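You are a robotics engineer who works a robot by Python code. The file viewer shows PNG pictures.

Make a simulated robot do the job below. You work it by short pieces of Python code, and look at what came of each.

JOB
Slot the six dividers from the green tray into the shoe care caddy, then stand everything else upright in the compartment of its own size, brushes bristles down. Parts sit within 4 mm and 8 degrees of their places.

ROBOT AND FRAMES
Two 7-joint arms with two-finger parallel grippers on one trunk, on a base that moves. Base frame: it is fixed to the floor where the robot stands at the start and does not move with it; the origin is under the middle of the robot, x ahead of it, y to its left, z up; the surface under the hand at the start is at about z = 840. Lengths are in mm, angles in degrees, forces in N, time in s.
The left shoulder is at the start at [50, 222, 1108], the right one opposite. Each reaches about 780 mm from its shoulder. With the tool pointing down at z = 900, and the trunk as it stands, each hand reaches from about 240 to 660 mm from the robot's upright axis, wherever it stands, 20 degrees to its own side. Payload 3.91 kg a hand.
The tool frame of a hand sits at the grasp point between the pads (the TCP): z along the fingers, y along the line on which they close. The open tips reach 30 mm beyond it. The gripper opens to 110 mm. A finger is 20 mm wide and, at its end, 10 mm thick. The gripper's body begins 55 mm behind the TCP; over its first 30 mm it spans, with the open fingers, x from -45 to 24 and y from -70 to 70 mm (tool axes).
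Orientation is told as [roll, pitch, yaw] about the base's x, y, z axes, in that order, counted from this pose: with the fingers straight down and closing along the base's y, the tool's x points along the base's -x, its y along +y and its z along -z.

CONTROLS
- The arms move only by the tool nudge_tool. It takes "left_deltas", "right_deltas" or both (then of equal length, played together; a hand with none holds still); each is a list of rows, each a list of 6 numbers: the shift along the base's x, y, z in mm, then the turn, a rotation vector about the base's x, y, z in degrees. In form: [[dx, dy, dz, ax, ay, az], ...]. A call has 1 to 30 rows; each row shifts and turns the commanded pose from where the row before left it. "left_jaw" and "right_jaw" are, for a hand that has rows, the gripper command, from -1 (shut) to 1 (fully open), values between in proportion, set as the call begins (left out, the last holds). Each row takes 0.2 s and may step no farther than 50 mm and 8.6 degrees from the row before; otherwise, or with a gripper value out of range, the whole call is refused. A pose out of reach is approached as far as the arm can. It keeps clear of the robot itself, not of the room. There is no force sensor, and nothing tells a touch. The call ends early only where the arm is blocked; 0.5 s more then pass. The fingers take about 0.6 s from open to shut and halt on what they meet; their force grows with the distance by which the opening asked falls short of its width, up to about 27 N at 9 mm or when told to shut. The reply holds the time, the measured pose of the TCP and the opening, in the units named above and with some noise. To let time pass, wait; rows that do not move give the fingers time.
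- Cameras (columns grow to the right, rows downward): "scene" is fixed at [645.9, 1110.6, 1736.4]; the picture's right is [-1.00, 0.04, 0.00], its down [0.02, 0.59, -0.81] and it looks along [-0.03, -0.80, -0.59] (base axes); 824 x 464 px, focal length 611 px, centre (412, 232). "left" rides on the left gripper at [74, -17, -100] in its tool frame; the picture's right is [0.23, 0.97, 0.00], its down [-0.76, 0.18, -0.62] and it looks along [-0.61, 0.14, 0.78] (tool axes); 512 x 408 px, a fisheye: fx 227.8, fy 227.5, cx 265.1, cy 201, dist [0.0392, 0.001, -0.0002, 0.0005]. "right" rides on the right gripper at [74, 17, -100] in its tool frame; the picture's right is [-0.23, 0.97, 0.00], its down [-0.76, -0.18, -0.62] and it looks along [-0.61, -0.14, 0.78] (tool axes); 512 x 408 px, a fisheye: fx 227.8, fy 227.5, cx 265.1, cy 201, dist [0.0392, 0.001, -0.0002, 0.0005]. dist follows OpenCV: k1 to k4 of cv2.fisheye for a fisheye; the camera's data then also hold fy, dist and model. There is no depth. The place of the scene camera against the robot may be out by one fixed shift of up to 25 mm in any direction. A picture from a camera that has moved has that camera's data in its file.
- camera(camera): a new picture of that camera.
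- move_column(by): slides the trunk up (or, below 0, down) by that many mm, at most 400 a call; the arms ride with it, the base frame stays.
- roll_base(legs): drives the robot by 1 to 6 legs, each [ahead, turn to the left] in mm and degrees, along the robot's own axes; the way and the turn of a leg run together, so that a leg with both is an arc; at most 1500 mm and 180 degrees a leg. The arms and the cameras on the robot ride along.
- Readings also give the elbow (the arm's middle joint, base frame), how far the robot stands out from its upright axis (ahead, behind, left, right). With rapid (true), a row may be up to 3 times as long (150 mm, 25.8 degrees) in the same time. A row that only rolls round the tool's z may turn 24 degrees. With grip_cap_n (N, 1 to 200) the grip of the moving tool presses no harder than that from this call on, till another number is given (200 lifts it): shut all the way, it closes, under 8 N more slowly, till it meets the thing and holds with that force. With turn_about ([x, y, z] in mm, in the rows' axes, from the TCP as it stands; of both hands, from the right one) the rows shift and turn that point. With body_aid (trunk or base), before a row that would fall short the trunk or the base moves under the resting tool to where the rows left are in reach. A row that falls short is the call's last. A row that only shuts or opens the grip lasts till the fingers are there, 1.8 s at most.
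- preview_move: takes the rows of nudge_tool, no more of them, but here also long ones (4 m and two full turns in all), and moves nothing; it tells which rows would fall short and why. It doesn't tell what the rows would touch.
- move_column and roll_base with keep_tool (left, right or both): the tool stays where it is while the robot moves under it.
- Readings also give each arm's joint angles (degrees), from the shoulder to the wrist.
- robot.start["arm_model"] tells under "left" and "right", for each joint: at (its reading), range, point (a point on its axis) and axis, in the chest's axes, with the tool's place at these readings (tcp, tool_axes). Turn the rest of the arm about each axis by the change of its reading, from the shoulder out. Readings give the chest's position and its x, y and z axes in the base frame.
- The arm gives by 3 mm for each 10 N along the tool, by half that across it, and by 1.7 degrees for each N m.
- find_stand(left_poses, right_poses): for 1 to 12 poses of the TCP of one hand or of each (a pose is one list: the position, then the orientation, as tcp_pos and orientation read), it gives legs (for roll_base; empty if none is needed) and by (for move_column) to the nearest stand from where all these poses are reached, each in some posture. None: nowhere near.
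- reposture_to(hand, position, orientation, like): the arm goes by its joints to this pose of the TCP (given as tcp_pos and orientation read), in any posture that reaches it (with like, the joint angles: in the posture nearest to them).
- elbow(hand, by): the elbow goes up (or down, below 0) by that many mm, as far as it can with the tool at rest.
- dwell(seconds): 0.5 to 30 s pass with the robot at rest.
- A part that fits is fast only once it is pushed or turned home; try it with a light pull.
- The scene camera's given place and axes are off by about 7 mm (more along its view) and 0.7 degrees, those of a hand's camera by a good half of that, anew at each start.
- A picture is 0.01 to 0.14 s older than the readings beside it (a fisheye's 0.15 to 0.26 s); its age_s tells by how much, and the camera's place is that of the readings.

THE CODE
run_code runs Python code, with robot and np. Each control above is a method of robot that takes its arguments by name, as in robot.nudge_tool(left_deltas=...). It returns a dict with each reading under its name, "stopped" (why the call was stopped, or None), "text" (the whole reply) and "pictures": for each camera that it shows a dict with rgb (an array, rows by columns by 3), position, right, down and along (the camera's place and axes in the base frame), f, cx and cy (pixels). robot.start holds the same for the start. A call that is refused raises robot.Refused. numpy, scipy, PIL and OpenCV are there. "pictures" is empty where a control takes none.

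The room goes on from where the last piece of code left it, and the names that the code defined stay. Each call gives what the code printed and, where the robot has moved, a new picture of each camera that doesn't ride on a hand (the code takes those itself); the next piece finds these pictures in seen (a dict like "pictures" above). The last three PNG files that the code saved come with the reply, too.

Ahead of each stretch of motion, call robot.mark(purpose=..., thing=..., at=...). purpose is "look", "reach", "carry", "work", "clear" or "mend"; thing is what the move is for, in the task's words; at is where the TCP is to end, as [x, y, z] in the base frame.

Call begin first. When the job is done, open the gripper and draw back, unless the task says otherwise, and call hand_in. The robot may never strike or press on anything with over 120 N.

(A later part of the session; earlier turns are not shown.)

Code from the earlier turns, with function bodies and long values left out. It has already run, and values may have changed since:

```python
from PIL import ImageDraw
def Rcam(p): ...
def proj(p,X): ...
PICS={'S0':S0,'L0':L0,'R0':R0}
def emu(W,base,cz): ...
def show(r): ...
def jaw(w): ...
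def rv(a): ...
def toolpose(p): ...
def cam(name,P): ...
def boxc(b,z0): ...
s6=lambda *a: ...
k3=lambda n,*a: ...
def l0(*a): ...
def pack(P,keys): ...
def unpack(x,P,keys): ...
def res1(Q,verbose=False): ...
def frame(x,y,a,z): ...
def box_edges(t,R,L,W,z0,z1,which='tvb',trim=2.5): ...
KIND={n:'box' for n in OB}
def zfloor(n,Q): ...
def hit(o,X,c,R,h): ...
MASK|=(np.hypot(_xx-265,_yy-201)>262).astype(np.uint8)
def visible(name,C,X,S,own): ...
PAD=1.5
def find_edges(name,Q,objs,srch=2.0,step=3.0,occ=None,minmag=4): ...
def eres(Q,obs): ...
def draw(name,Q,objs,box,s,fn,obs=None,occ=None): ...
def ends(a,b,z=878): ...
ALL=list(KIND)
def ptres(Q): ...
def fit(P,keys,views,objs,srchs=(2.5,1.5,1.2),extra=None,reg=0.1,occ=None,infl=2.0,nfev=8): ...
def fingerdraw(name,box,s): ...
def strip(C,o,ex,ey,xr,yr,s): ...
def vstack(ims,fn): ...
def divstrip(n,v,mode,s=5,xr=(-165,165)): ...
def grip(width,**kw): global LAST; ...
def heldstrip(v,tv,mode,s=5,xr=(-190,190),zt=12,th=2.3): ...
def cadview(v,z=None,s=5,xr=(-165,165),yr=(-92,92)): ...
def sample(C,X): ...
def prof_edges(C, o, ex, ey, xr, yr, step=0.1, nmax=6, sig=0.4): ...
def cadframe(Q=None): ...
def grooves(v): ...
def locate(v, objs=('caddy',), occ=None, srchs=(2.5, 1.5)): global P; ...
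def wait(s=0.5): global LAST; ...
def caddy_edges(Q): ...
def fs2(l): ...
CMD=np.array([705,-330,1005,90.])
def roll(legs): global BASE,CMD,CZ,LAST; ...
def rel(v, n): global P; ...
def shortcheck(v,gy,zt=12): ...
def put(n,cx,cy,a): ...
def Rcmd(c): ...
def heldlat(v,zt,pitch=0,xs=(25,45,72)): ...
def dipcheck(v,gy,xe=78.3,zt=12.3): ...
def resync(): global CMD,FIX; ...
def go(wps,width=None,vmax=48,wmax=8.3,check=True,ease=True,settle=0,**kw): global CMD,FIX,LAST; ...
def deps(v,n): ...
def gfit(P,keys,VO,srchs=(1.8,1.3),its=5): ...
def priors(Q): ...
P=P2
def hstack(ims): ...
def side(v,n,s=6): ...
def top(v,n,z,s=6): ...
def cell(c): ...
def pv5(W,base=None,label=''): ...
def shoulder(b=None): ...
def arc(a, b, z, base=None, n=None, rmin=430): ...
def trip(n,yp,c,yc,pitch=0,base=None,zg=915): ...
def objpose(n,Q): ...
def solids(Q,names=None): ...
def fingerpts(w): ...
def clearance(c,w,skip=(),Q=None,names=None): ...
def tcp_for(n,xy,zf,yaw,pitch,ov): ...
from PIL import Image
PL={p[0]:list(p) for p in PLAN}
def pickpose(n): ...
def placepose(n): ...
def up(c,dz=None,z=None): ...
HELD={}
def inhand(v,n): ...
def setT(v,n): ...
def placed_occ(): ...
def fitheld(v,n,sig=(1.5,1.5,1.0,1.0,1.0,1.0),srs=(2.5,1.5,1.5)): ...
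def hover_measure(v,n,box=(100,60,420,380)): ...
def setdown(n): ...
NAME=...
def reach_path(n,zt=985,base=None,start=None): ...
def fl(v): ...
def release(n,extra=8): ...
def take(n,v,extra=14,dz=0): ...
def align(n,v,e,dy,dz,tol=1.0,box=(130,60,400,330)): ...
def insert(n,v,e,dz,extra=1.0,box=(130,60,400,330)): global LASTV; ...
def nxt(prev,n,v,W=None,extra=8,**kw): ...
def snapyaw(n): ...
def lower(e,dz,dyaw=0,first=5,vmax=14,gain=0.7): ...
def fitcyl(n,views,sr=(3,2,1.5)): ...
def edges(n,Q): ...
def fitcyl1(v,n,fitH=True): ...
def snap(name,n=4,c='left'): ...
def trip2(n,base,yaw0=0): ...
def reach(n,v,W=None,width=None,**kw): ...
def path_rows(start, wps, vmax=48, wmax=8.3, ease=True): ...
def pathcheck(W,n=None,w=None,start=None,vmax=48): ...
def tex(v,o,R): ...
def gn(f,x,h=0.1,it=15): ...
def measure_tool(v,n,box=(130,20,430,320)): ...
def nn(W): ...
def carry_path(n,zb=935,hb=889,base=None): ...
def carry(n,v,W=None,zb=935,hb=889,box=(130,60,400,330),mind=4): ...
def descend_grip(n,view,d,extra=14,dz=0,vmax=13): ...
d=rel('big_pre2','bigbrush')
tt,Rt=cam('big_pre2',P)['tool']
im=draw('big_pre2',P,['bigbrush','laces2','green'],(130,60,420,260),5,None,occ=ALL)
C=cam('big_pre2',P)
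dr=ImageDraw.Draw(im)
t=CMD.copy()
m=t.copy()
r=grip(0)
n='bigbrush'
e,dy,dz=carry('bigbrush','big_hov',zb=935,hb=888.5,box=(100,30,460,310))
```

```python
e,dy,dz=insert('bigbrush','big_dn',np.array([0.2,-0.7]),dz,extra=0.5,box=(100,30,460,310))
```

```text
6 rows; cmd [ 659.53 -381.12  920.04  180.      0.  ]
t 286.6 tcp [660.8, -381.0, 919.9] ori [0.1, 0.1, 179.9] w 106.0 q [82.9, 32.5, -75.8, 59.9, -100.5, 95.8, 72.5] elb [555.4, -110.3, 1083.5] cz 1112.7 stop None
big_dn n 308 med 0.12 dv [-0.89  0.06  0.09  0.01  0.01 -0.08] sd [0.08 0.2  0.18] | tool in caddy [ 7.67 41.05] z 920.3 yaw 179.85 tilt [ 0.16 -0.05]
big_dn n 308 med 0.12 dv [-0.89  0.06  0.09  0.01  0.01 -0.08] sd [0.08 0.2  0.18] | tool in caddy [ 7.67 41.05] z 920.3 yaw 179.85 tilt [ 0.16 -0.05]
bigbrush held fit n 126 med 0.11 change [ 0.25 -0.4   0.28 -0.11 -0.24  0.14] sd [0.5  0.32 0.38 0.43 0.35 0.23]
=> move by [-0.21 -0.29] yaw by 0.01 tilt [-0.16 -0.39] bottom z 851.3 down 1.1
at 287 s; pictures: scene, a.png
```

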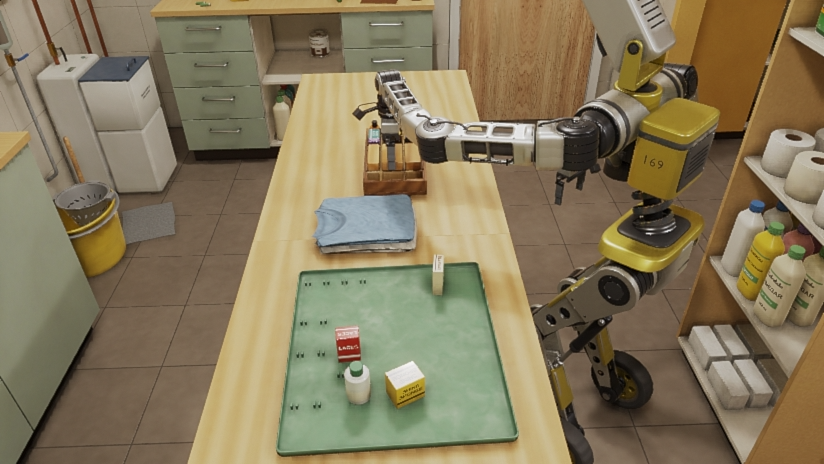

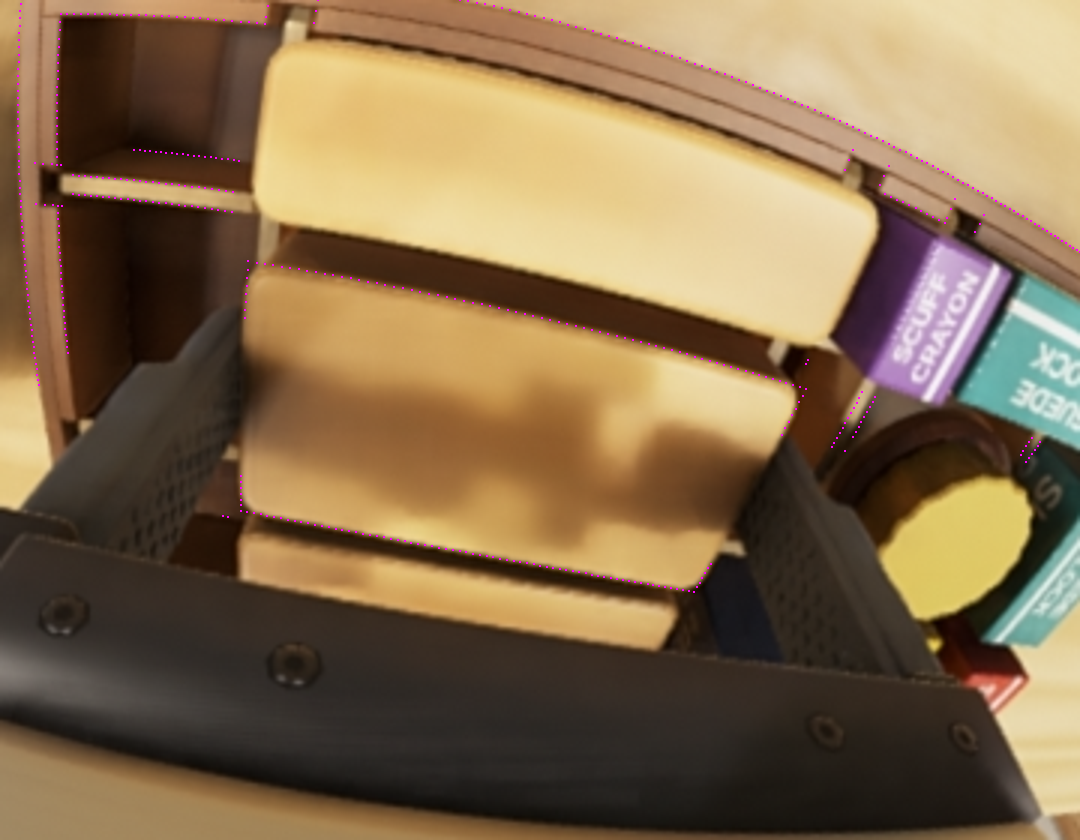

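```python
PL['wax']=['wax','B3',83.5,180,0,20,9]; NAME['wax']='beeswax box'
W=reach_path('wax'); g=pickpose('wax'); q=placepose('wax'); a=up(g,z=995); b=up(q,z=1012)
assert pv5(W+[g,a]+arc(a,b,1017)+[b,q],label='trip')
release('bigbrush',extra=4)
go(W[:1],vmax=20)
pathcheck(W[1:],None,110)
d=reach('wax','wax_pre',W[1:],width=34)
```

```text
trip every row is in reach
release clearance [('s3', 10.3), ('s4', 10.3), ('long2', 20.5)]
t 287.2 tcp [660.8, -381.1, 919.9] ori [0.1, 0.1, 179.9] w 110.1 q [82.9, 32.4, -75.8, 59.8, -100.5, 95.8, 72.5] elb [557.5, -113.7, 1084.9] cz 1112.7 stop None
4 rows; cmd [ 659.53 -381.12  962.    180.      0.  ]
t 288.4 tcp [659.3, -382.2, 963.7] ori [0.1, 0.1, 179.9] w 110.1 q [87.1, 31.8, -74.8, 59.0, -99.3, 100.3, 72.4] elb [555.9, -116.3, 1104.8] cz 1112.7 stop None
path clearance [('bigbrush', 27.6), ('heel', 30.0), ('purple', 33.6), ('narrowbrush', 36.8)]
[[662.0, -214.0, 985.0, 156.0, 0.0], [690.0, -93.0, 985.0, 132.0, 0.0], [640.0, 22.0, 985.0, 108.0, 0.0], [564.0, 104.0, 971.0, 84.0, 0.0], [564.0, 104.0, 959.0, 84.0, 0.0]]
16 rows; cmd [563.56 103.81 959.3   83.5    0.  ]
t 291.8 tcp [563.0, 103.0, 959.7] ori [-0.1, 0.3, 83.3] w 33.8 q [87.5, 129.8, -81.5, 122.1, -84.9, 94.4, -57.5] elb [327.3, 272.3, 1125.7] cz 1113.2 stop None
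wax n 75 med 0.35 was [563.56 103.81  83.47] now [563.69 102.31  83.38] sd [0.13 0.2  0.46] | obj - tool [ 0.94 -1.38] tool z 959.4 yaw 83.27
at 292 s; pictures: scene, a.png
```

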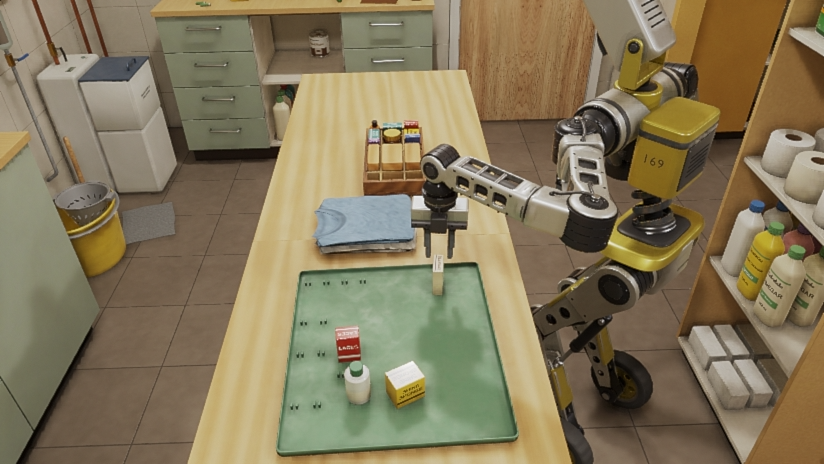

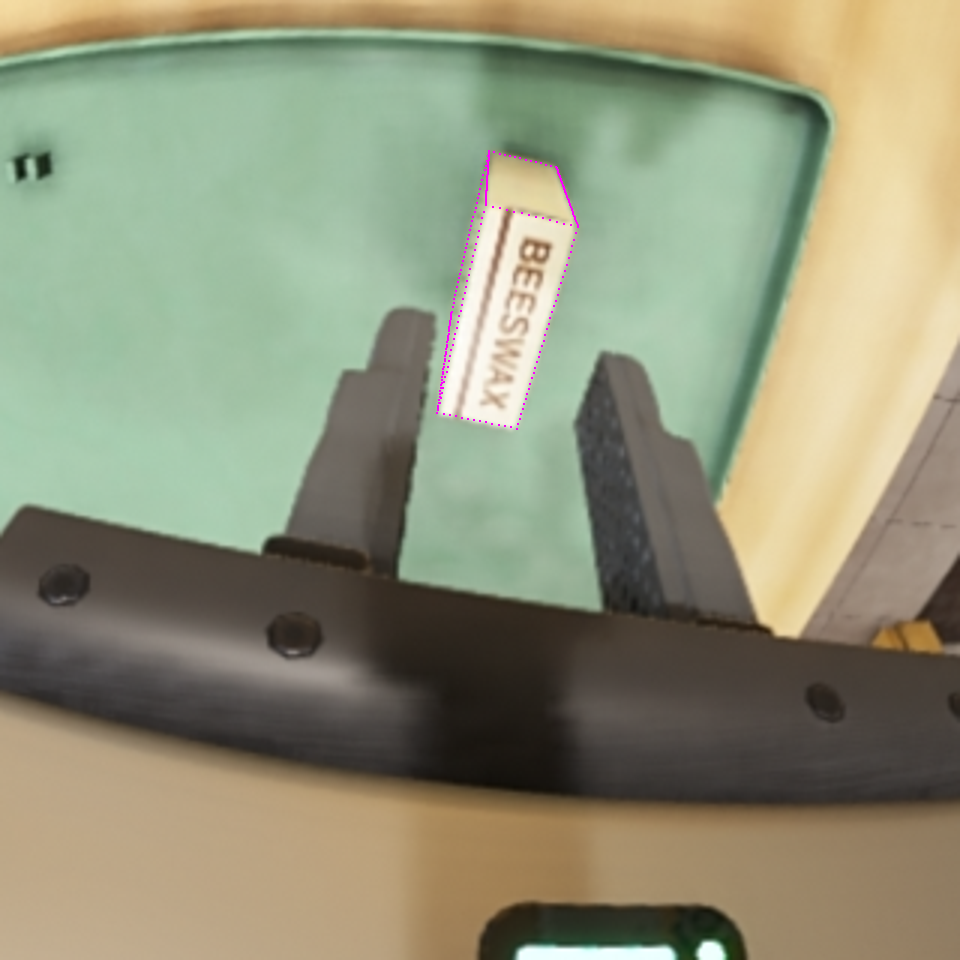

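```python
P['wax'][4]=20.3
take('wax','wax_pre',dz=0.5)
e,dy,dz=carry('wax','wax_hov',zb=934,hb=888,box=(150,40,430,320))
```

```text
clearance [('laces2', 180.6), ('sponge2', 234.0), ('green', 253.6)] target [564.5  102.44 928.71  83.5    0.  ]
4 rows; cmd [564.5  102.44 928.71  83.5    0.  ]
t 293.1 tcp [563.9, 104.4, 928.8] ori [0.0, 0.3, 83.4] w 33.8 q [86.6, 129.8, -87.7, 122.2, -88.1, 88.4, -57.6] elb [327.3, 272.3, 1125.7] cz 1113.2 stop None
t 293.6 tcp [564.0, 104.4, 928.6] ori [0.0, 0.3, 83.4] w 20.1 q [86.6, 129.8, -87.7, 122.3, -88.2, 88.3, -57.6] elb [327.3, 272.3, 1125.7] cz 1113.2 stop None
wax n 49 med 0.24 was [563.69 102.31  83.38] now [563.59 103.87  83.17] sd [0.43 0.18 1.05] | obj - tool [-0.57 -0.9 ] tool z 929.0 yaw 83.35
in hand [ 0.5   0.59 86.2 ]
[[564.0, 102.0, 1005.0, 84.0, 0.0], [654.0, 14.0, 1020.0, 108.0, 0.0], [697.0, -116.0, 1020.0, 132.0, 0.0], [648.0, -241.0, 1020.0, 156.0, 0.0], [657.0, -452.0, 1015.0, 180.0, 0.0], [657.0, -452.0, 974.0, 180.0, 0.0]]
path clearance [('heel', 7.3), ('jar', 7.5), ('purple', 7.5), ('bigbrush', 8.4)]
22 rows; cmd [ 657.2  -452.12  974.2   180.      0.  ]
t 298.2 tcp [656.7, -450.8, 974.4] ori [-0.1, 0.2, -179.9] w 20.1 q [93.6, 12.0, -83.0, 28.0, -95.4, 96.7, 62.4] elb [509.6, -206.7, 1134.0] cz 1111.3 stop None
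wax_hov n 374 med 0.16 dv [-0.17  0.56  0.08  0.03 -0.01 -0.11] sd [0.16 0.27 0.23] | tool in caddy [  4.49 -29.29] z 974.2 yaw -179.97 tilt [0.22 0.23]
wax_hov n 375 med 0.16 dv [-0.17  0.54  0.08  0.03 -0.01 -0.12] sd [0.16 0.27 0.23] | tool in caddy [  4.49 -29.31] z 974.2 yaw -179.97 tilt [0.22 0.23]
wax held fit n 44 med 0.25 change [ 0.44 -0.21  0.85  0.23  0.2   0.16] sd [0.5  0.63 0.87 0.53 0.39 0.72]
=> move by [ 0.45 -1.88] yaw by -0.19 tilt [ 0.46 -0.02] bottom z 888.9 down 38.7
at 298 s; pictures: scene, g.png, a.png
```

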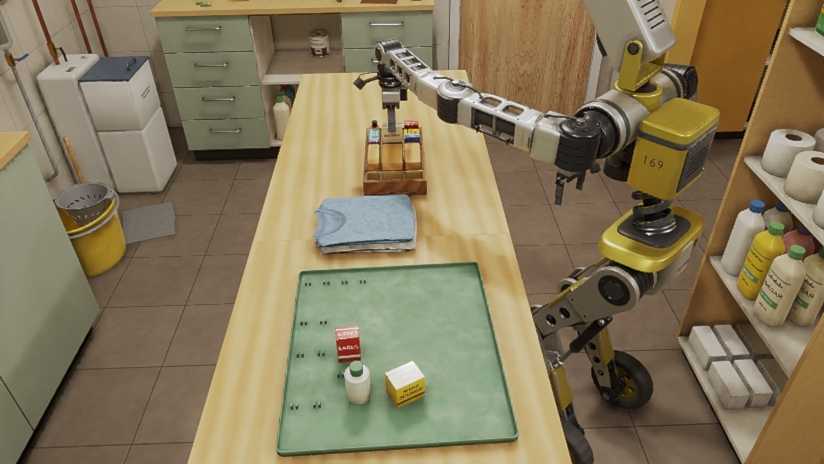

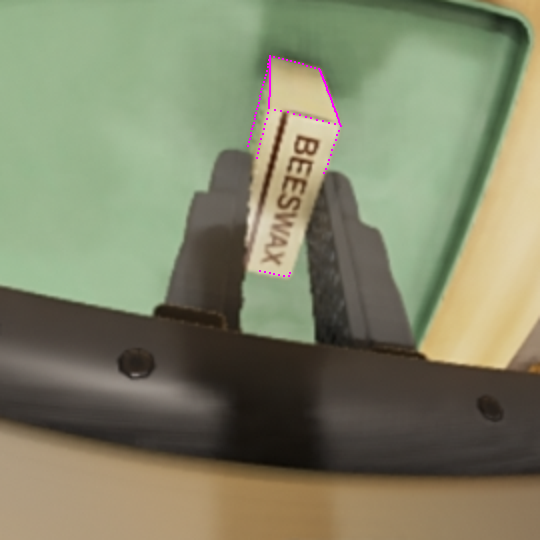

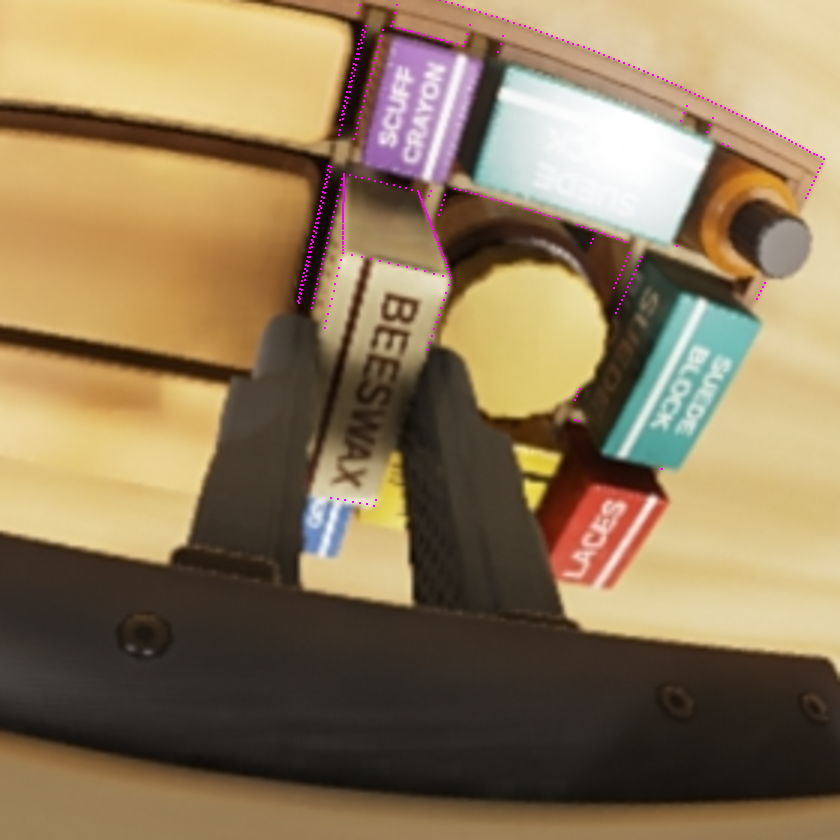

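```python
BX=(150,40,430,320)
e,dy,dz=align('wax','wax_hov',e,dy,dz,tol=1.1,box=BX)
tz=cam(list(PICS)[-1],P)['tool'][0][2]; print(tz)
e,dy,dz=insert('wax','wax_dn',e,tz-936.6,extra=0.0,box=BX)
```

```text
3 rows; cmd [ 657.58 -453.72  971.8   180.      0.  ]
t 298.9 tcp [657.7, -452.9, 970.7] ori [-0.2, 0.2, -179.9] w 20.1 q [93.4, 10.7, -83.2, 25.4, -95.5, 96.3, 61.2] elb [501.3, -215.3, 1133.3] cz 1111.3 stop None
wax_hov_c0 n 372 med 0.14 dv [-0.07  0.21  0.69  0.03 -0.02 -0.03] sd [0.15 0.25 0.24] | tool in caddy [  5.38 -31.4 ] z 971.7 yaw -179.93 tilt [0.22 0.21]
wax_hov_c0 n 368 med 0.14 dv [-0.07  0.23  0.69  0.03 -0.02 -0.03] sd [0.15 0.25 0.24] | tool in caddy [  5.38 -31.39] z 971.7 yaw -179.93 tilt [0.22 0.21]
wax held fit n 37 med 0.35 change [ 0.92 -0.14  0.24  0.17 -0.31  0.16] sd [0.97 0.73 0.89 0.57 0.76 0.81]
=> move by [-0.93  0.16] yaw by -0.23 tilt [ 0.39 -0.53] bottom z 885.8 down 35.5
971.7305272624117
6 rows; cmd [ 657.11 -453.64  936.67  180.      0.  ]
t 300.2 tcp [656.7, -451.6, 939.4] ori [0.0, 0.3, -179.9] w 20.1 q [90.1, 12.4, -83.5, 28.9, -95.9, 93.1, 63.0] elb [511.6, -209.3, 1113.7] cz 1111.4 stop None
wax_dn n 334 med 0.13 dv [-0.4  -0.13 -0.36  0.02  0.01 -0.06] sd [0.11 0.21 0.19] | tool in caddy [  4.86 -30.96] z 939.4 yaw -179.90 tilt [0.31 0.05]
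wax_dn n 334 med 0.13 dv [-0.4  -0.13 -0.36  0.02  0.01 -0.06] sd [0.11 0.21 0.19] | tool in caddy [  4.86 -30.96] z 939.4 yaw -179.90 tilt [0.31 0.05]
wax held fit n 36 med 0.52 change [-0.01 -0.85  0.69 -0.31  0.57 -0.2 ] sd [1.15 1.02 0.88 0.88 0.87 0.76]
=> move by [0.4  0.69] yaw by 0.10 tilt [-0.26  0.26] bottom z 853.9 down 3.6
at 300 s; pictures: scene, a.png
```

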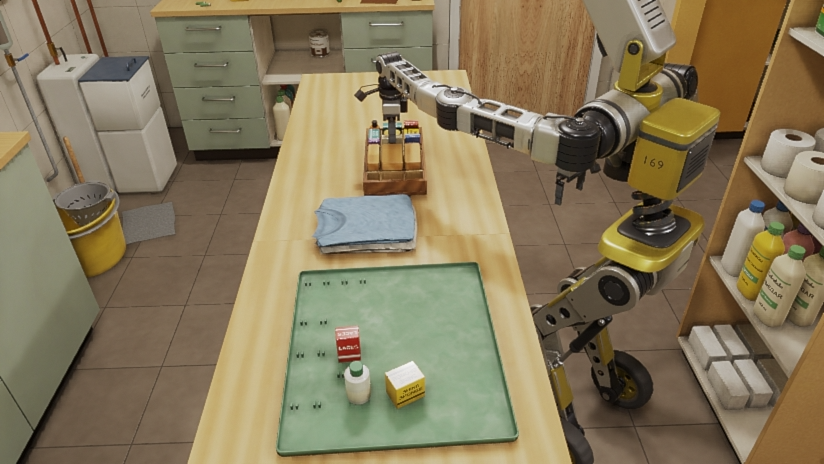

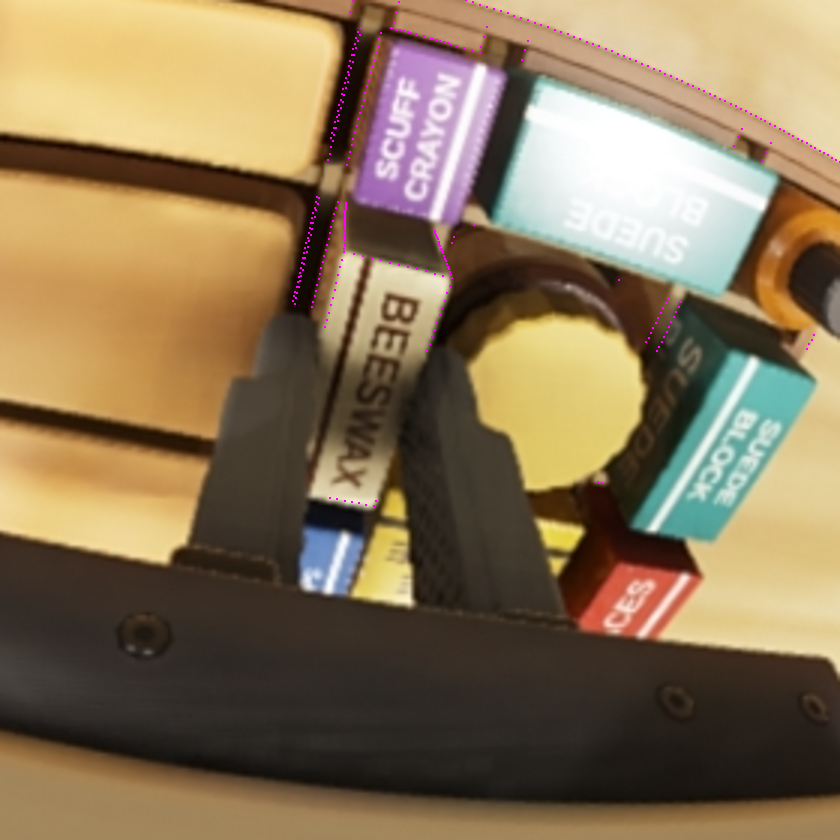

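```python
d=nxt('wax','sponge2','sp2_pre',extra=7)
```

```text
sponge2 every row is in reach
release clearance [('jar', 4.1), ('bigbrush', 4.4), ('brownbrush', 22.9)]
t 300.8 tcp [658.2, -451.5, 938.7] ori [-0.1, 0.4, -179.8] w 27.0 q [90.0, 12.6, -83.5, 29.3, -96.0, 93.0, 63.2] elb [510.3, -202.5, 1113.6] cz 1111.3 stop None
path clearance [('wax', 2.5), ('jar', 4.6), ('bigbrush', 4.8), ('brownbrush', 23.7)]
[[657.0, -454.0, 972.0, 180.0, 0.0], [653.0, -232.0, 985.0, 167.0, 0.0], [701.0, -95.0, 985.0, 155.0, 0.0], [701.0, 50.0, 985.0, 142.0, 0.0], [653.0, 187.0, 985.0, 130.0, 0.0], [640.0, 390.0, 968.0, 117.0, 0.0], [640.0, 390.0, 952.0, 117.0, 0.0]]
23 rows; cmd [640.4  390.03 952.   117.4    0.  ]
t 305.7 tcp [638.6, 391.0, 951.1] ori [0.2, 0.0, 117.5] w 27.3 q [84.7, 117.7, -82.8, 46.0, -89.9, 93.7, -87.5] elb [387.3, 252.4, 1124.5] cz 1109.2 stop None
sponge2 n 83 med 0.13 was [640.4  390.03  27.36] now [639.56 388.59  27.44] sd [0.18 0.14 0.54] | obj - tool [ 0.99 -3.12] tool z 950.9 yaw 117.49
at 306 s; pictures: scene, a.png
```

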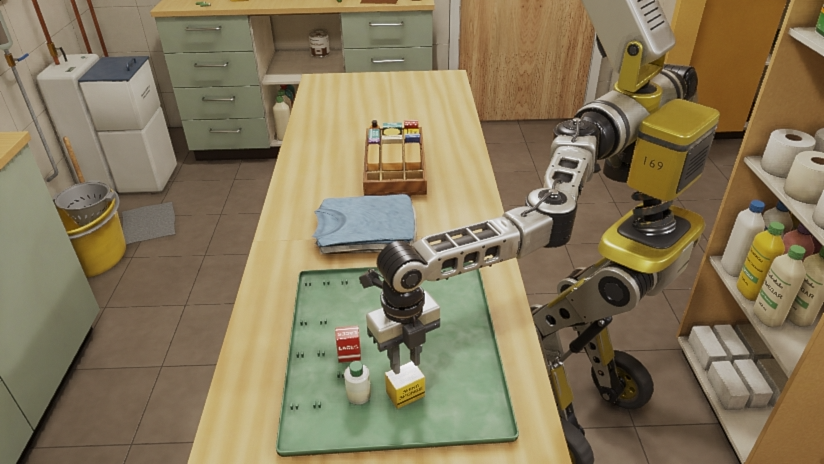

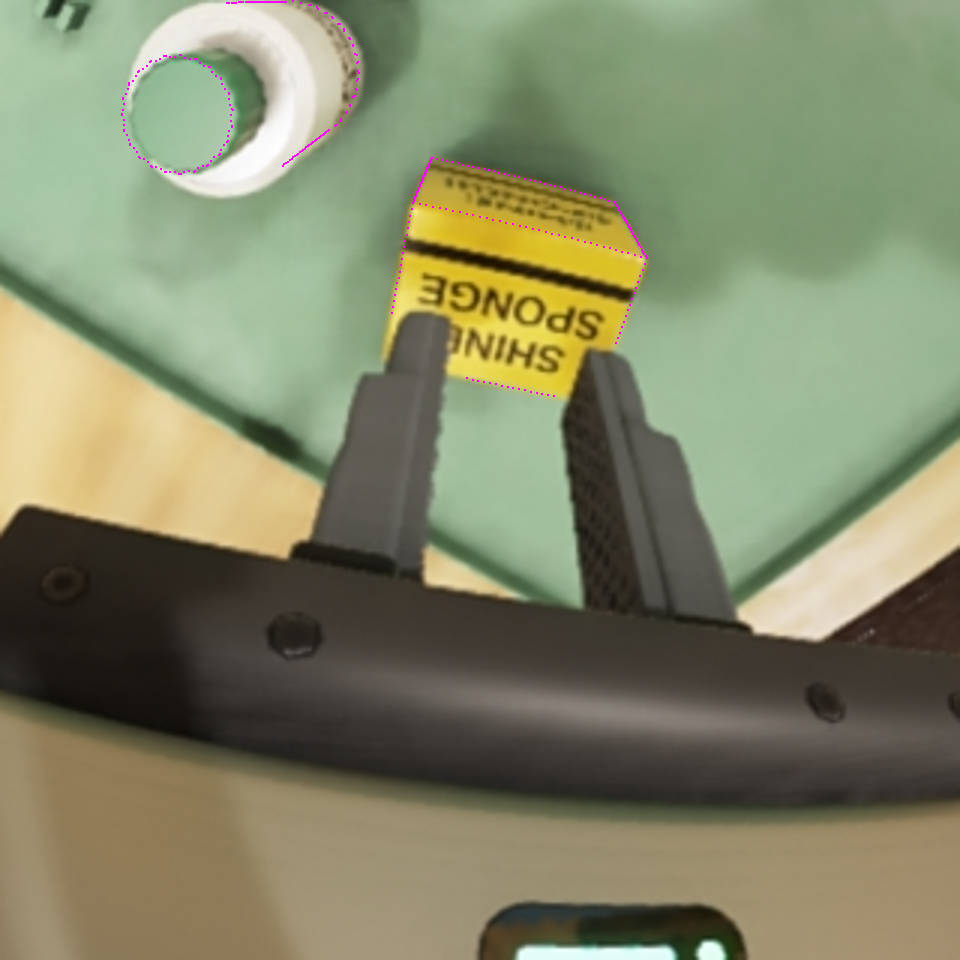

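```python
def descend_grip(n,view,d,extra=14,dz=0,vmax=10.5,gain=0.6):
    _,c,yp,yc,pit,w,ov=PL[n]
    tt,Rt=cam(view,P)['tool']; g=pickpose(n)
    tgt=CMD.copy(); tgt[:2]+=gain*(g[:2]-tt[:2]); tgt[2]+=g[2]-tt[2]+dz; tgt[3]=g[3]
    cl=clearance(g,min(110,w+extra),skip=[n]); print('clearance',cl,'target',tgt); assert not cl or cl[0][1]>5
    mid=tgt.copy(); mid[2]=CMD[2]-0.4*(CMD[2]-tgt[2])
    go([mid,tgt],width=min(110,w+extra),vmax=vmax)
P['sponge2'][4]=42.3
take('sponge2','sp2_pre')
e,dy,dz=carry('sponge2','sp2_hov',zb=930,hb=889,box=(120,40,430,330))
```

```text
clearance [('green', 13.3), ('laces2', 86.2), ('caddy', 584.2)] target [640.99 388.15 912.81 117.4    0.  ]
5 rows; cmd [640.99 388.15 912.81 117.4    0.  ]
t 307.0 tcp [641.8, 386.8, 913.5] ori [0.2, 0.0, 117.5] w 70.0 q [89.3, 117.7, -91.7, 47.3, -88.1, 88.7, -86.4] elb [386.8, 254.0, 1112.2] cz 1109.2 stop None
t 308.0 tcp [641.7, 386.7, 913.8] ori [0.2, 0.0, 117.5] w 54.3 q [89.3, 117.8, -91.7, 47.3, -88.1, 88.7, -86.4] elb [386.8, 254.0, 1112.2] cz 1109.2 stop None
sponge2 n 98 med 0.40 was [639.56 388.59  27.44] now [639.57 389.44  27.6 ] sd [0.26 0.16 0.43] | obj - tool [-1.89  1.32] tool z 914.1 yaw 117.54
in hand [-2.07  0.81 71.23]
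[[641.0, 388.0, 986.0, 117.0, 0.0], [659.0, 175.0, 1001.0, 111.0, 0.0], [705.0, 23.0, 1001.0, 104.0, 0.0], [693.0, -134.0, 1001.0, 97.0, 0.0], [658.0, -301.0, 996.0, 90.0, 0.0], [658.0, -301.0, 960.0, 90.0, 0.0]]
path clearance [('bigbrush', 7.7), ('brownbrush', 9.5), ('narrowbrush', 10.8), ('green', 27.4)]
24 rows; cmd [ 657.78 -300.8   960.23   90.      0.  ]
t 312.9 tcp [657.8, -302.2, 959.6] ori [0.0, 0.2, 90.2] w 54.3 q [82.4, 48.1, -70.4, 79.0, -97.7, 102.4, -14.0] elb [566.7, -28.7, 1090.0] cz 1110.7 stop None
sp2_hov n 136 med 0.11 dv [ 0.16 -0.   -0.64 -0.01 -0.02  0.04] sd [0.19 1.2  0.24] | tool in caddy [  6.48 119.86] z 959.6 yaw 90.20 tilt [-0.02 -0.22]
sp2_hov n 136 med 0.11 dv [ 0.16 -0.   -0.64 -0.01 -0.02  0.04] sd [0.19 1.2  0.24] | tool in caddy [  6.48 119.86] z 959.6 yaw 90.20 tilt [-0.02 -0.22]
sponge2 held fit n 88 med 0.21 change [ 0.55 -0.51  1.4   0.09 -0.27  0.29] sd [0.48 0.26 0.41 0.26 0.61 0.44]
=> move by [-0.8   1.21] yaw by -0.50 tilt [-0.13 -0.26] bottom z 889.7 down 39.5
at 313 s; pictures: scene, g.png, a.png
```

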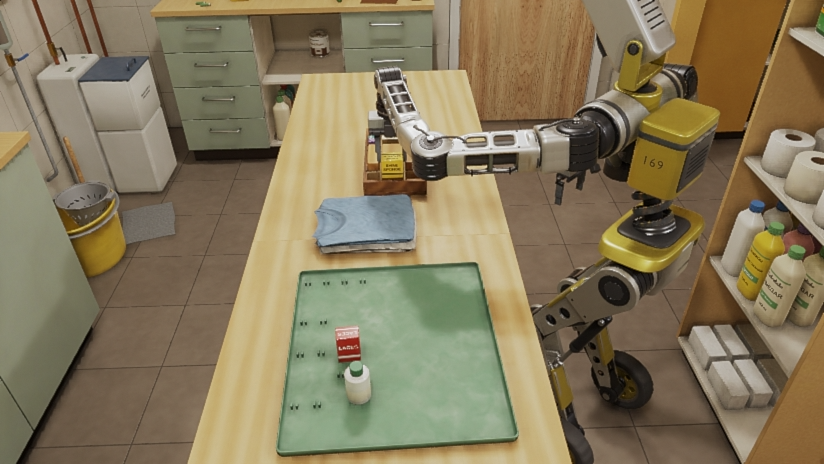

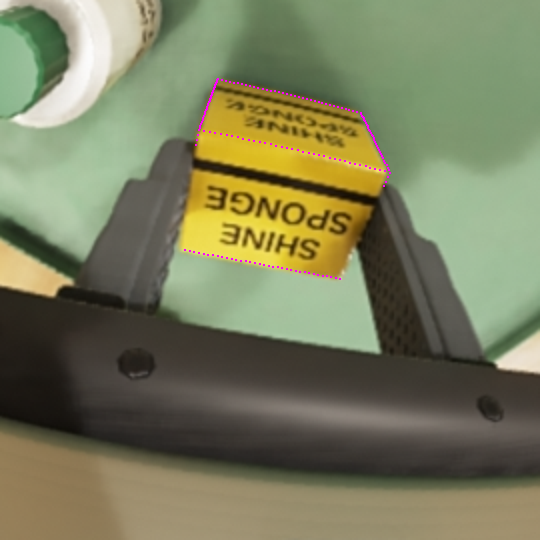

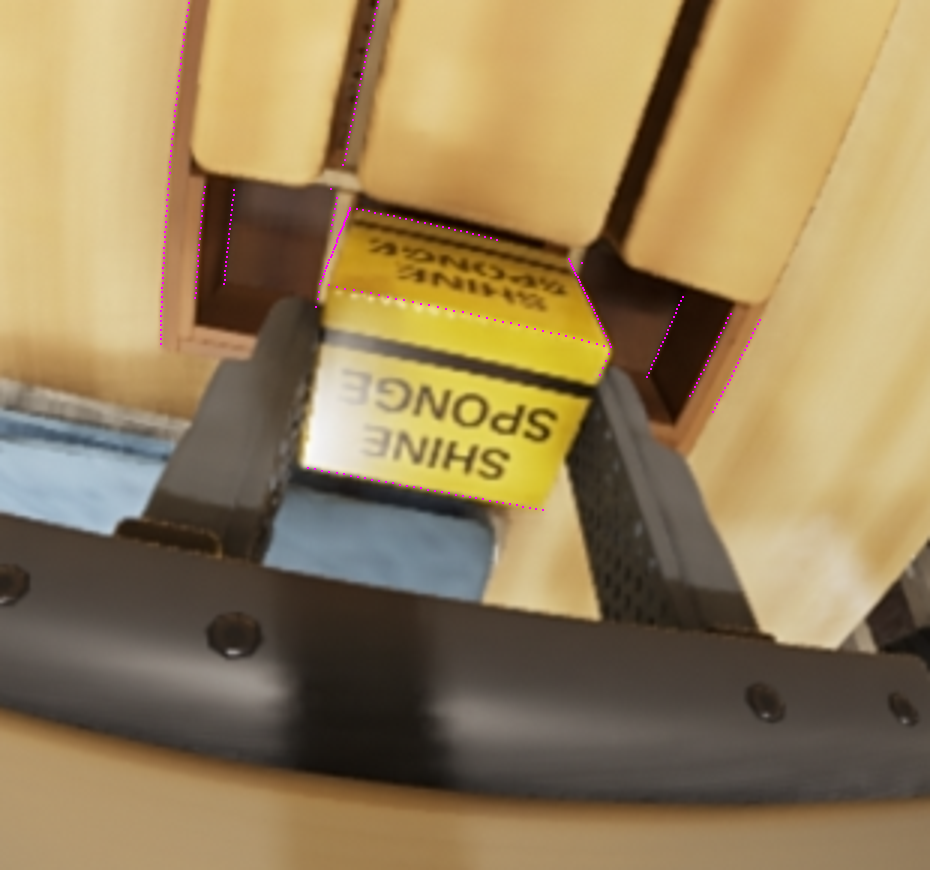

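```python
def rawdraw(v,box,s,ys,zs):
    C=cam(v,P); t,R=cadframe(); im=Image.fromarray(C['rgb']).crop(box).resize((int((box[2]-box[0])*s),int((box[3]-box[1])*s)),Image.BICUBIC); d=ImageDraw.Draw(im)
    for y,z in zip(ys,zs):
        X=np.array([[x,y,0] for x in np.arange(-84,84.1,1.0)])@R.T+[t[0],t[1],z]
        for u,w in (proj(C,X)+.5-box[:2])*s: d.ellipse([u-1,w-1,u+1,w+1],fill=(0,255,255))
    return im
Lc=P['caddy'][4]; wl=P['caddy'][6]; s3y=P['s3'][1]-P['caddy'][1]
ys=[Lc/2,Lc/2-wl,s3y-2.1,s3y+2.1]; zs=[883.8,883.8,880,880]
a=rawdraw('sp2_hov',(165,85,255,175),8,ys,zs); b=rawdraw('sp2_hov',(295,110,385,200),8,ys,zs)
o=Image.new('RGB',(1440,720)); o.paste(a,(0,0)); o.paste(b,(720,0)); o.save('/tmp/a.png')
```

```text
at 313 s; pictures: a.png
```

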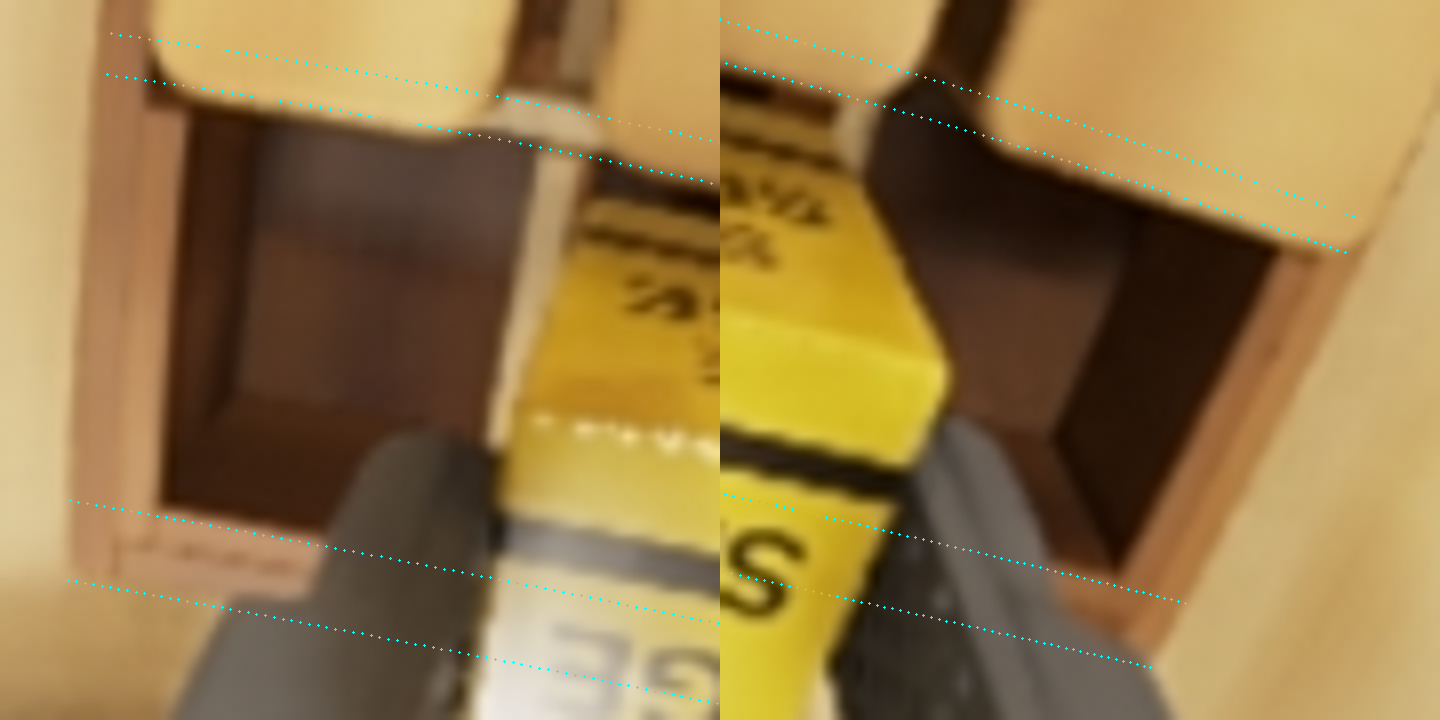

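```python
e,dy,dz=insert('sponge2','sp2_dn',np.array([-0.8,0.1]),38.3,extra=0.6,box=(120,40,430,330))
```

```text
6 rows; cmd [ 657.38 -300.75  921.33   90.      0.  ]
t 314.2 tcp [658.8, -300.1, 921.1] ori [0.0, 0.2, 90.2] w 54.3 q [78.3, 48.7, -71.5, 79.7, -99.2, 97.9, -14.2] elb [565.1, -26.1, 1074.4] cz 1110.7 stop None
sp2_dn n 108 med 0.10 dv [-0.15 -0.    0.44  0.   -0.01 -0.02] sd [0.14 1.2  0.19] | tool in caddy [  6.8  121.23] z 921.8 yaw 90.24 tilt [-0.02 -0.21]
sp2_dn n 108 med 0.10 dv [-0.15 -0.    0.44  0.   -0.01 -0.02] sd [0.14 1.2  0.19] | tool in caddy [  6.8  121.23] z 921.8 yaw 90.24 tilt [-0.02 -0.21]
sponge2 held fit n 65 med 0.15 change [-0.38  0.5   0.73  0.8  -0.01  0.44] sd [0.82 0.85 0.67 0.6  0.81 0.52]
=> move by [-0.18 -1.2 ] yaw by -0.68 tilt [0.58 0.01] bottom z 851.3 down 1.1
at 314 s; pictures: scene, a.png
```

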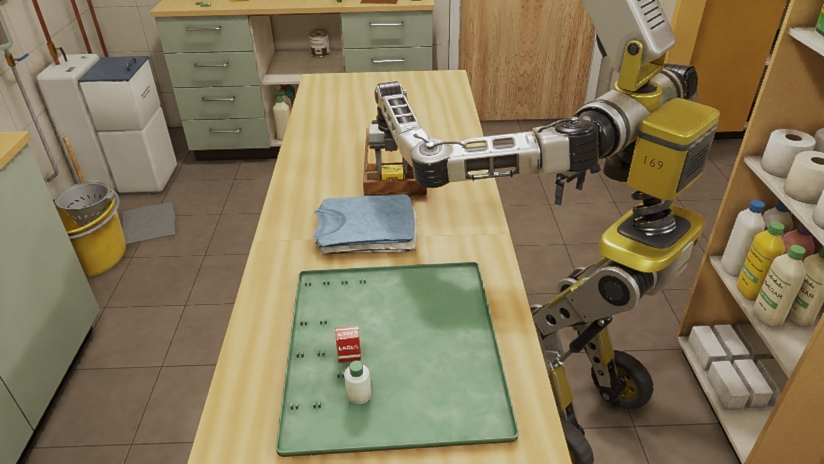

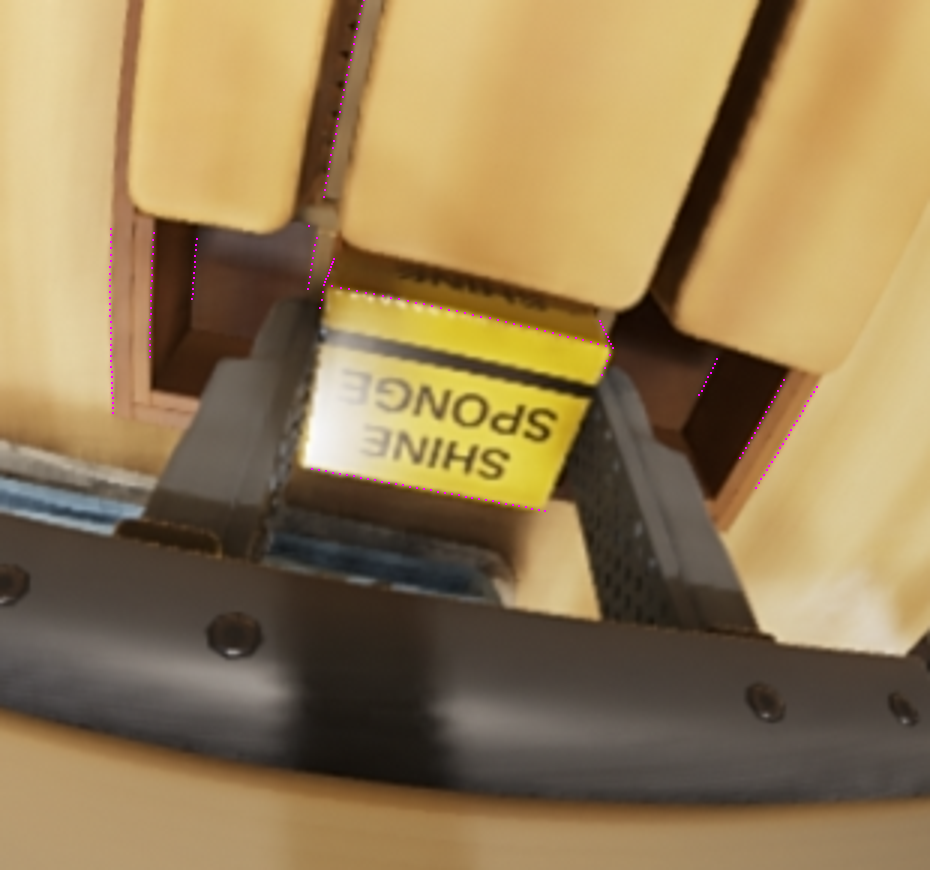

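```python
PL['laces2']=['laces2','C1',185.4,90,0,30,10.5]
g=pickpose('laces2'); q=placepose('laces2'); print(clearance(g,44,skip=['laces2']))
W=reach_path('laces2'); a=up(g,z=995); b=up(q,z=1005)
assert pv5(W+[g,a]+arc(a,b,1010)+[b,q],label='trip')
d=nxt('sponge2','laces2','la2_pre')
print(clearance(q,30,skip=['laces2']),clearance(q,37,skip=['laces2']))
```

```text
[('green', 36.6), ('caddy', 495.8), ('sponge2', 503.6)]
trip every row is in reach
laces2 every row is in reach
release clearance [('long1', 11.8), ('long2', 11.8), ('caddy', 16.2)]
t 314.8 tcp [658.8, -300.0, 921.1] ori [0.0, 0.2, 90.2] w 63.8 q [78.3, 48.7, -71.5, 79.7, -99.2, 97.9, -14.2] elb [565.1, -26.1, 1074.4] cz 1110.7 stop None
path clearance [('sponge2', 3.4), ('narrowbrush', 16.1), ('brownbrush', 16.6), ('bigbrush', 17.1)]
[[657.0, -301.0, 962.0, 90.0, 0.0], [685.0, -160.0, 985.0, 114.0, 0.0], [707.0, -30.0, 985.0, 138.0, 0.0], [717.0, 108.0, 985.0, 162.0, 0.0], [745.0, 294.0, 970.0, 185.0, 0.0], [745.0, 294.0, 958.0, 185.0, 0.0]]
17 rows; cmd [744.64 294.45 957.81 185.4    0.  ]
t 319.0 tcp [745.6, 295.3, 959.1] ori [-0.2, 0.0, -174.4] w 63.8 q [72.1, 97.5, -65.9, 34.3, -94.1, 95.5, -10.8] elb [477.1, 196.0, 1122.6] cz 1109.4 stop None
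laces2 n 76 med 0.12 was [744.64 294.45   5.37] now [744.22 294.14   4.78] sd [0.15 0.12 0.48] | obj - tool [-0.73 -1.67] tool z 958.7 yaw -174.42
[('sponge2', 1.6), ('narrowbrush', 18.1), ('bigbrush', 18.8)] [('sponge2', 1.6), ('narrowbrush', 18.3), ('bigbrush', 18.8)]
at 319 s; pictures: scene, a.png
```

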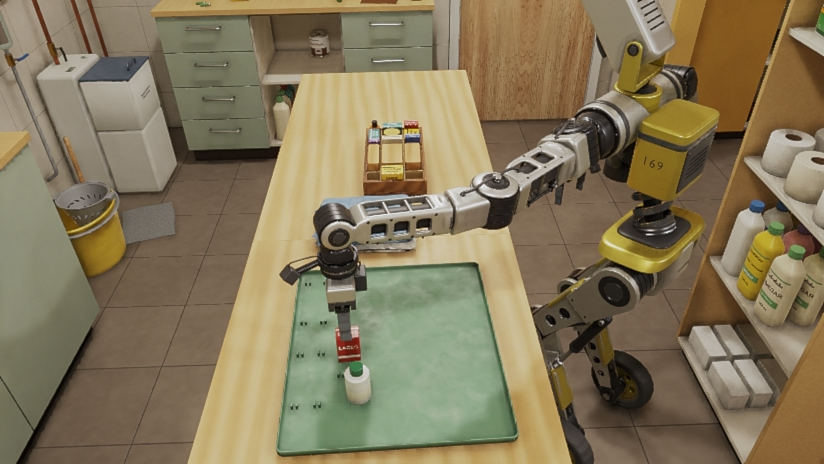

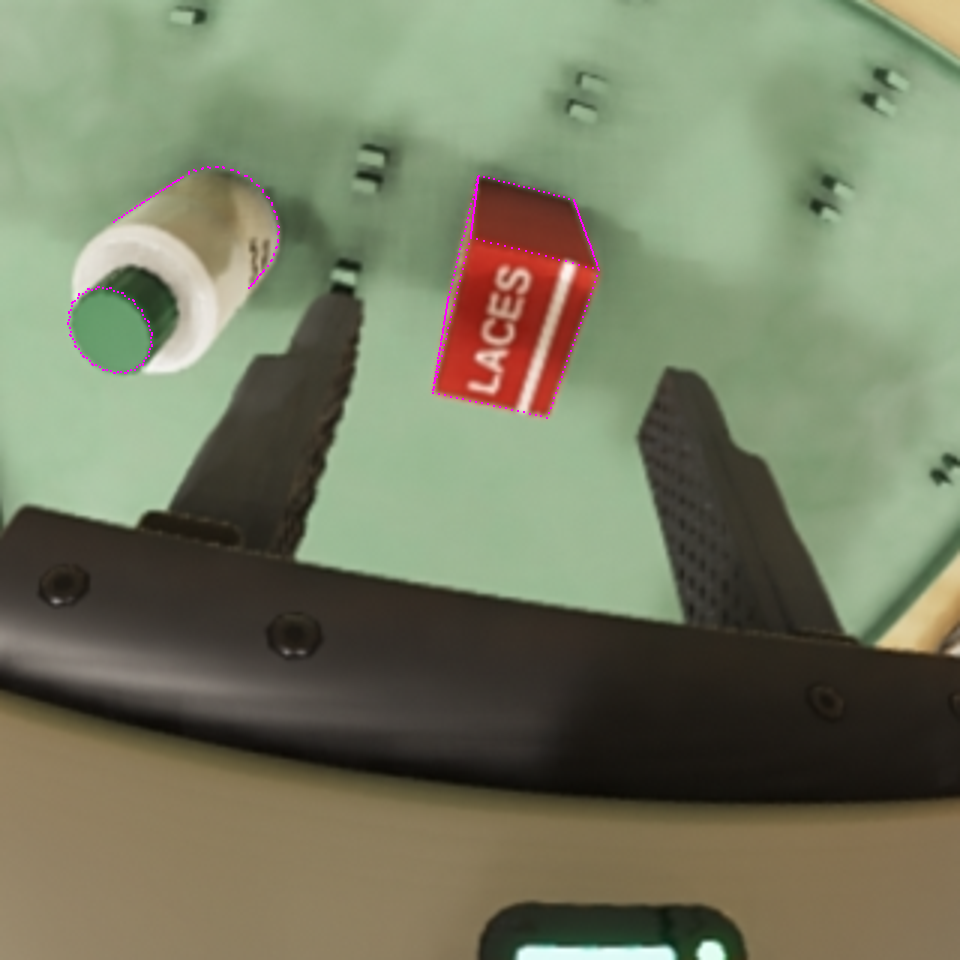

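```python
def visible(name,C,X,S,own):
    uv=proj(C,X); h,w=C['rgb'].shape[:2]
    ok=(uv[:,0]>4)&(uv[:,0]<w-5)&(uv[:,1]>4)&(uv[:,1]<h-5)
    if 'tool' in C:
        ok&=MASK[np.clip(uv[:,1].astype(int),0,h-1),np.clip(uv[:,0].astype(int),0,w-1)]==0
        t,Rt=C['tool']; g=PICS[name]['rd']['left_gripper_width']/2
        for s in (1,-1):
            ok&=~hit(C['position'],X,t+Rt@[0,s*(g+9),-24],Rt,np.array([12.5,10,35.]))
            ok&=~hit(C['position'],X,t+Rt@[0,s*(g+5),20.5],Rt,np.array([11,6,10.5]))
    for n,c,R,hh in S:
        if n==own and KIND.get(n)!='caddy': continue
        ok&=~hit(C['position'],X,c,R,hh+(-0.8 if n==own else PAD))
    return ok
PL['laces2'][6]=10
take('laces2','la2_pre',extra=16,dz=0.3)
e,dy,dz=carry('laces2','la2_hov',zb=935,hb=889,box=(120,40,430,330))
a=rawdraw('la2_hov',(190,60,400,230),6,ys,zs); a.save('/tmp/b.png')
```

```text
clearance [('green', 36.1), ('caddy', 495.6), ('sponge2', 503.3)] target [744.21 293.45 925.2  185.4    0.  ]
5 rows; cmd [744.21 293.45 925.2  185.4    0.  ]
t 320.4 tcp [744.6, 293.9, 926.1] ori [-0.2, 0.0, -174.4] w 45.9 q [71.1, 98.6, -77.6, 36.8, -83.4, 88.5, -9.5] elb [472.4, 196.7, 1121.2] cz 1109.4 stop None
t 320.9 tcp [744.7, 294.0, 925.8] ori [-0.2, 0.0, -174.4] w 29.5 q [71.1, 98.6, -77.7, 36.8, -83.4, 88.4, -9.5] elb [472.4, 196.7, 1121.2] cz 1109.4 stop None
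laces2 n 67 med 0.20 was [744.22 294.14   4.78] now [743.47 294.29   6.17] sd [0.12 0.21 0.57] | obj - tool [-0.89 -0.24] tool z 925.9 yaw -174.42
in hand [-0.91  0.45 83.09]
[[744.0, 293.0, 1003.0, 185.0, 0.0], [734.0, 120.0, 1018.0, 162.0, 0.0], [726.0, -17.0, 1018.0, 138.0, 0.0], [718.0, -149.0, 1018.0, 114.0, 0.0], [709.0, -300.0, 1013.0, 90.0, 0.0], [709.0, -300.0, 972.0, 90.0, 0.0]]
path clearance [('narrowbrush', 6.9), ('sponge2', 7.5), ('bigbrush', 10.5), ('green', 59.6)]
22 rows; cmd [ 708.78 -299.67  972.09   90.      0.  ]
t 325.4 tcp [709.4, -299.6, 971.3] ori [0.2, 0.2, 90.3] w 29.5 q [85.8, 44.2, -71.6, 63.5, -99.6, 102.3, -25.5] elb [569.0, -51.7, 1103.2] cz 1112.3 stop None
la2_hov n 107 med 0.07 dv [-0.88  1.12  0.23  0.01  0.01 -0.01] sd [0.2  0.32 0.35] | tool in caddy [ 57.22 122.91] z 970.9 yaw 90.28 tilt [-0.16 -0.16]
la2_hov n 119 med 0.08 dv [-0.85  1.1   0.24  0.01  0.01 -0.01] sd [0.19 0.32 0.35] | tool in caddy [ 57.25 122.89] z 971.0 yaw 90.27 tilt [-0.16 -0.16]
laces2 held fit n 66 med 0.22 change [ 0.09 -0.23  0.33  0.02  0.24  0.96] sd [0.49 0.31 0.51 0.25 0.51 0.66]
=> move by [ 0.11 -1.  ] yaw by -1.23 tilt [-0.14  0.41] bottom z 888.2 down 38.0
at 325 s; pictures: scene, g.png, a.png, b.png
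```

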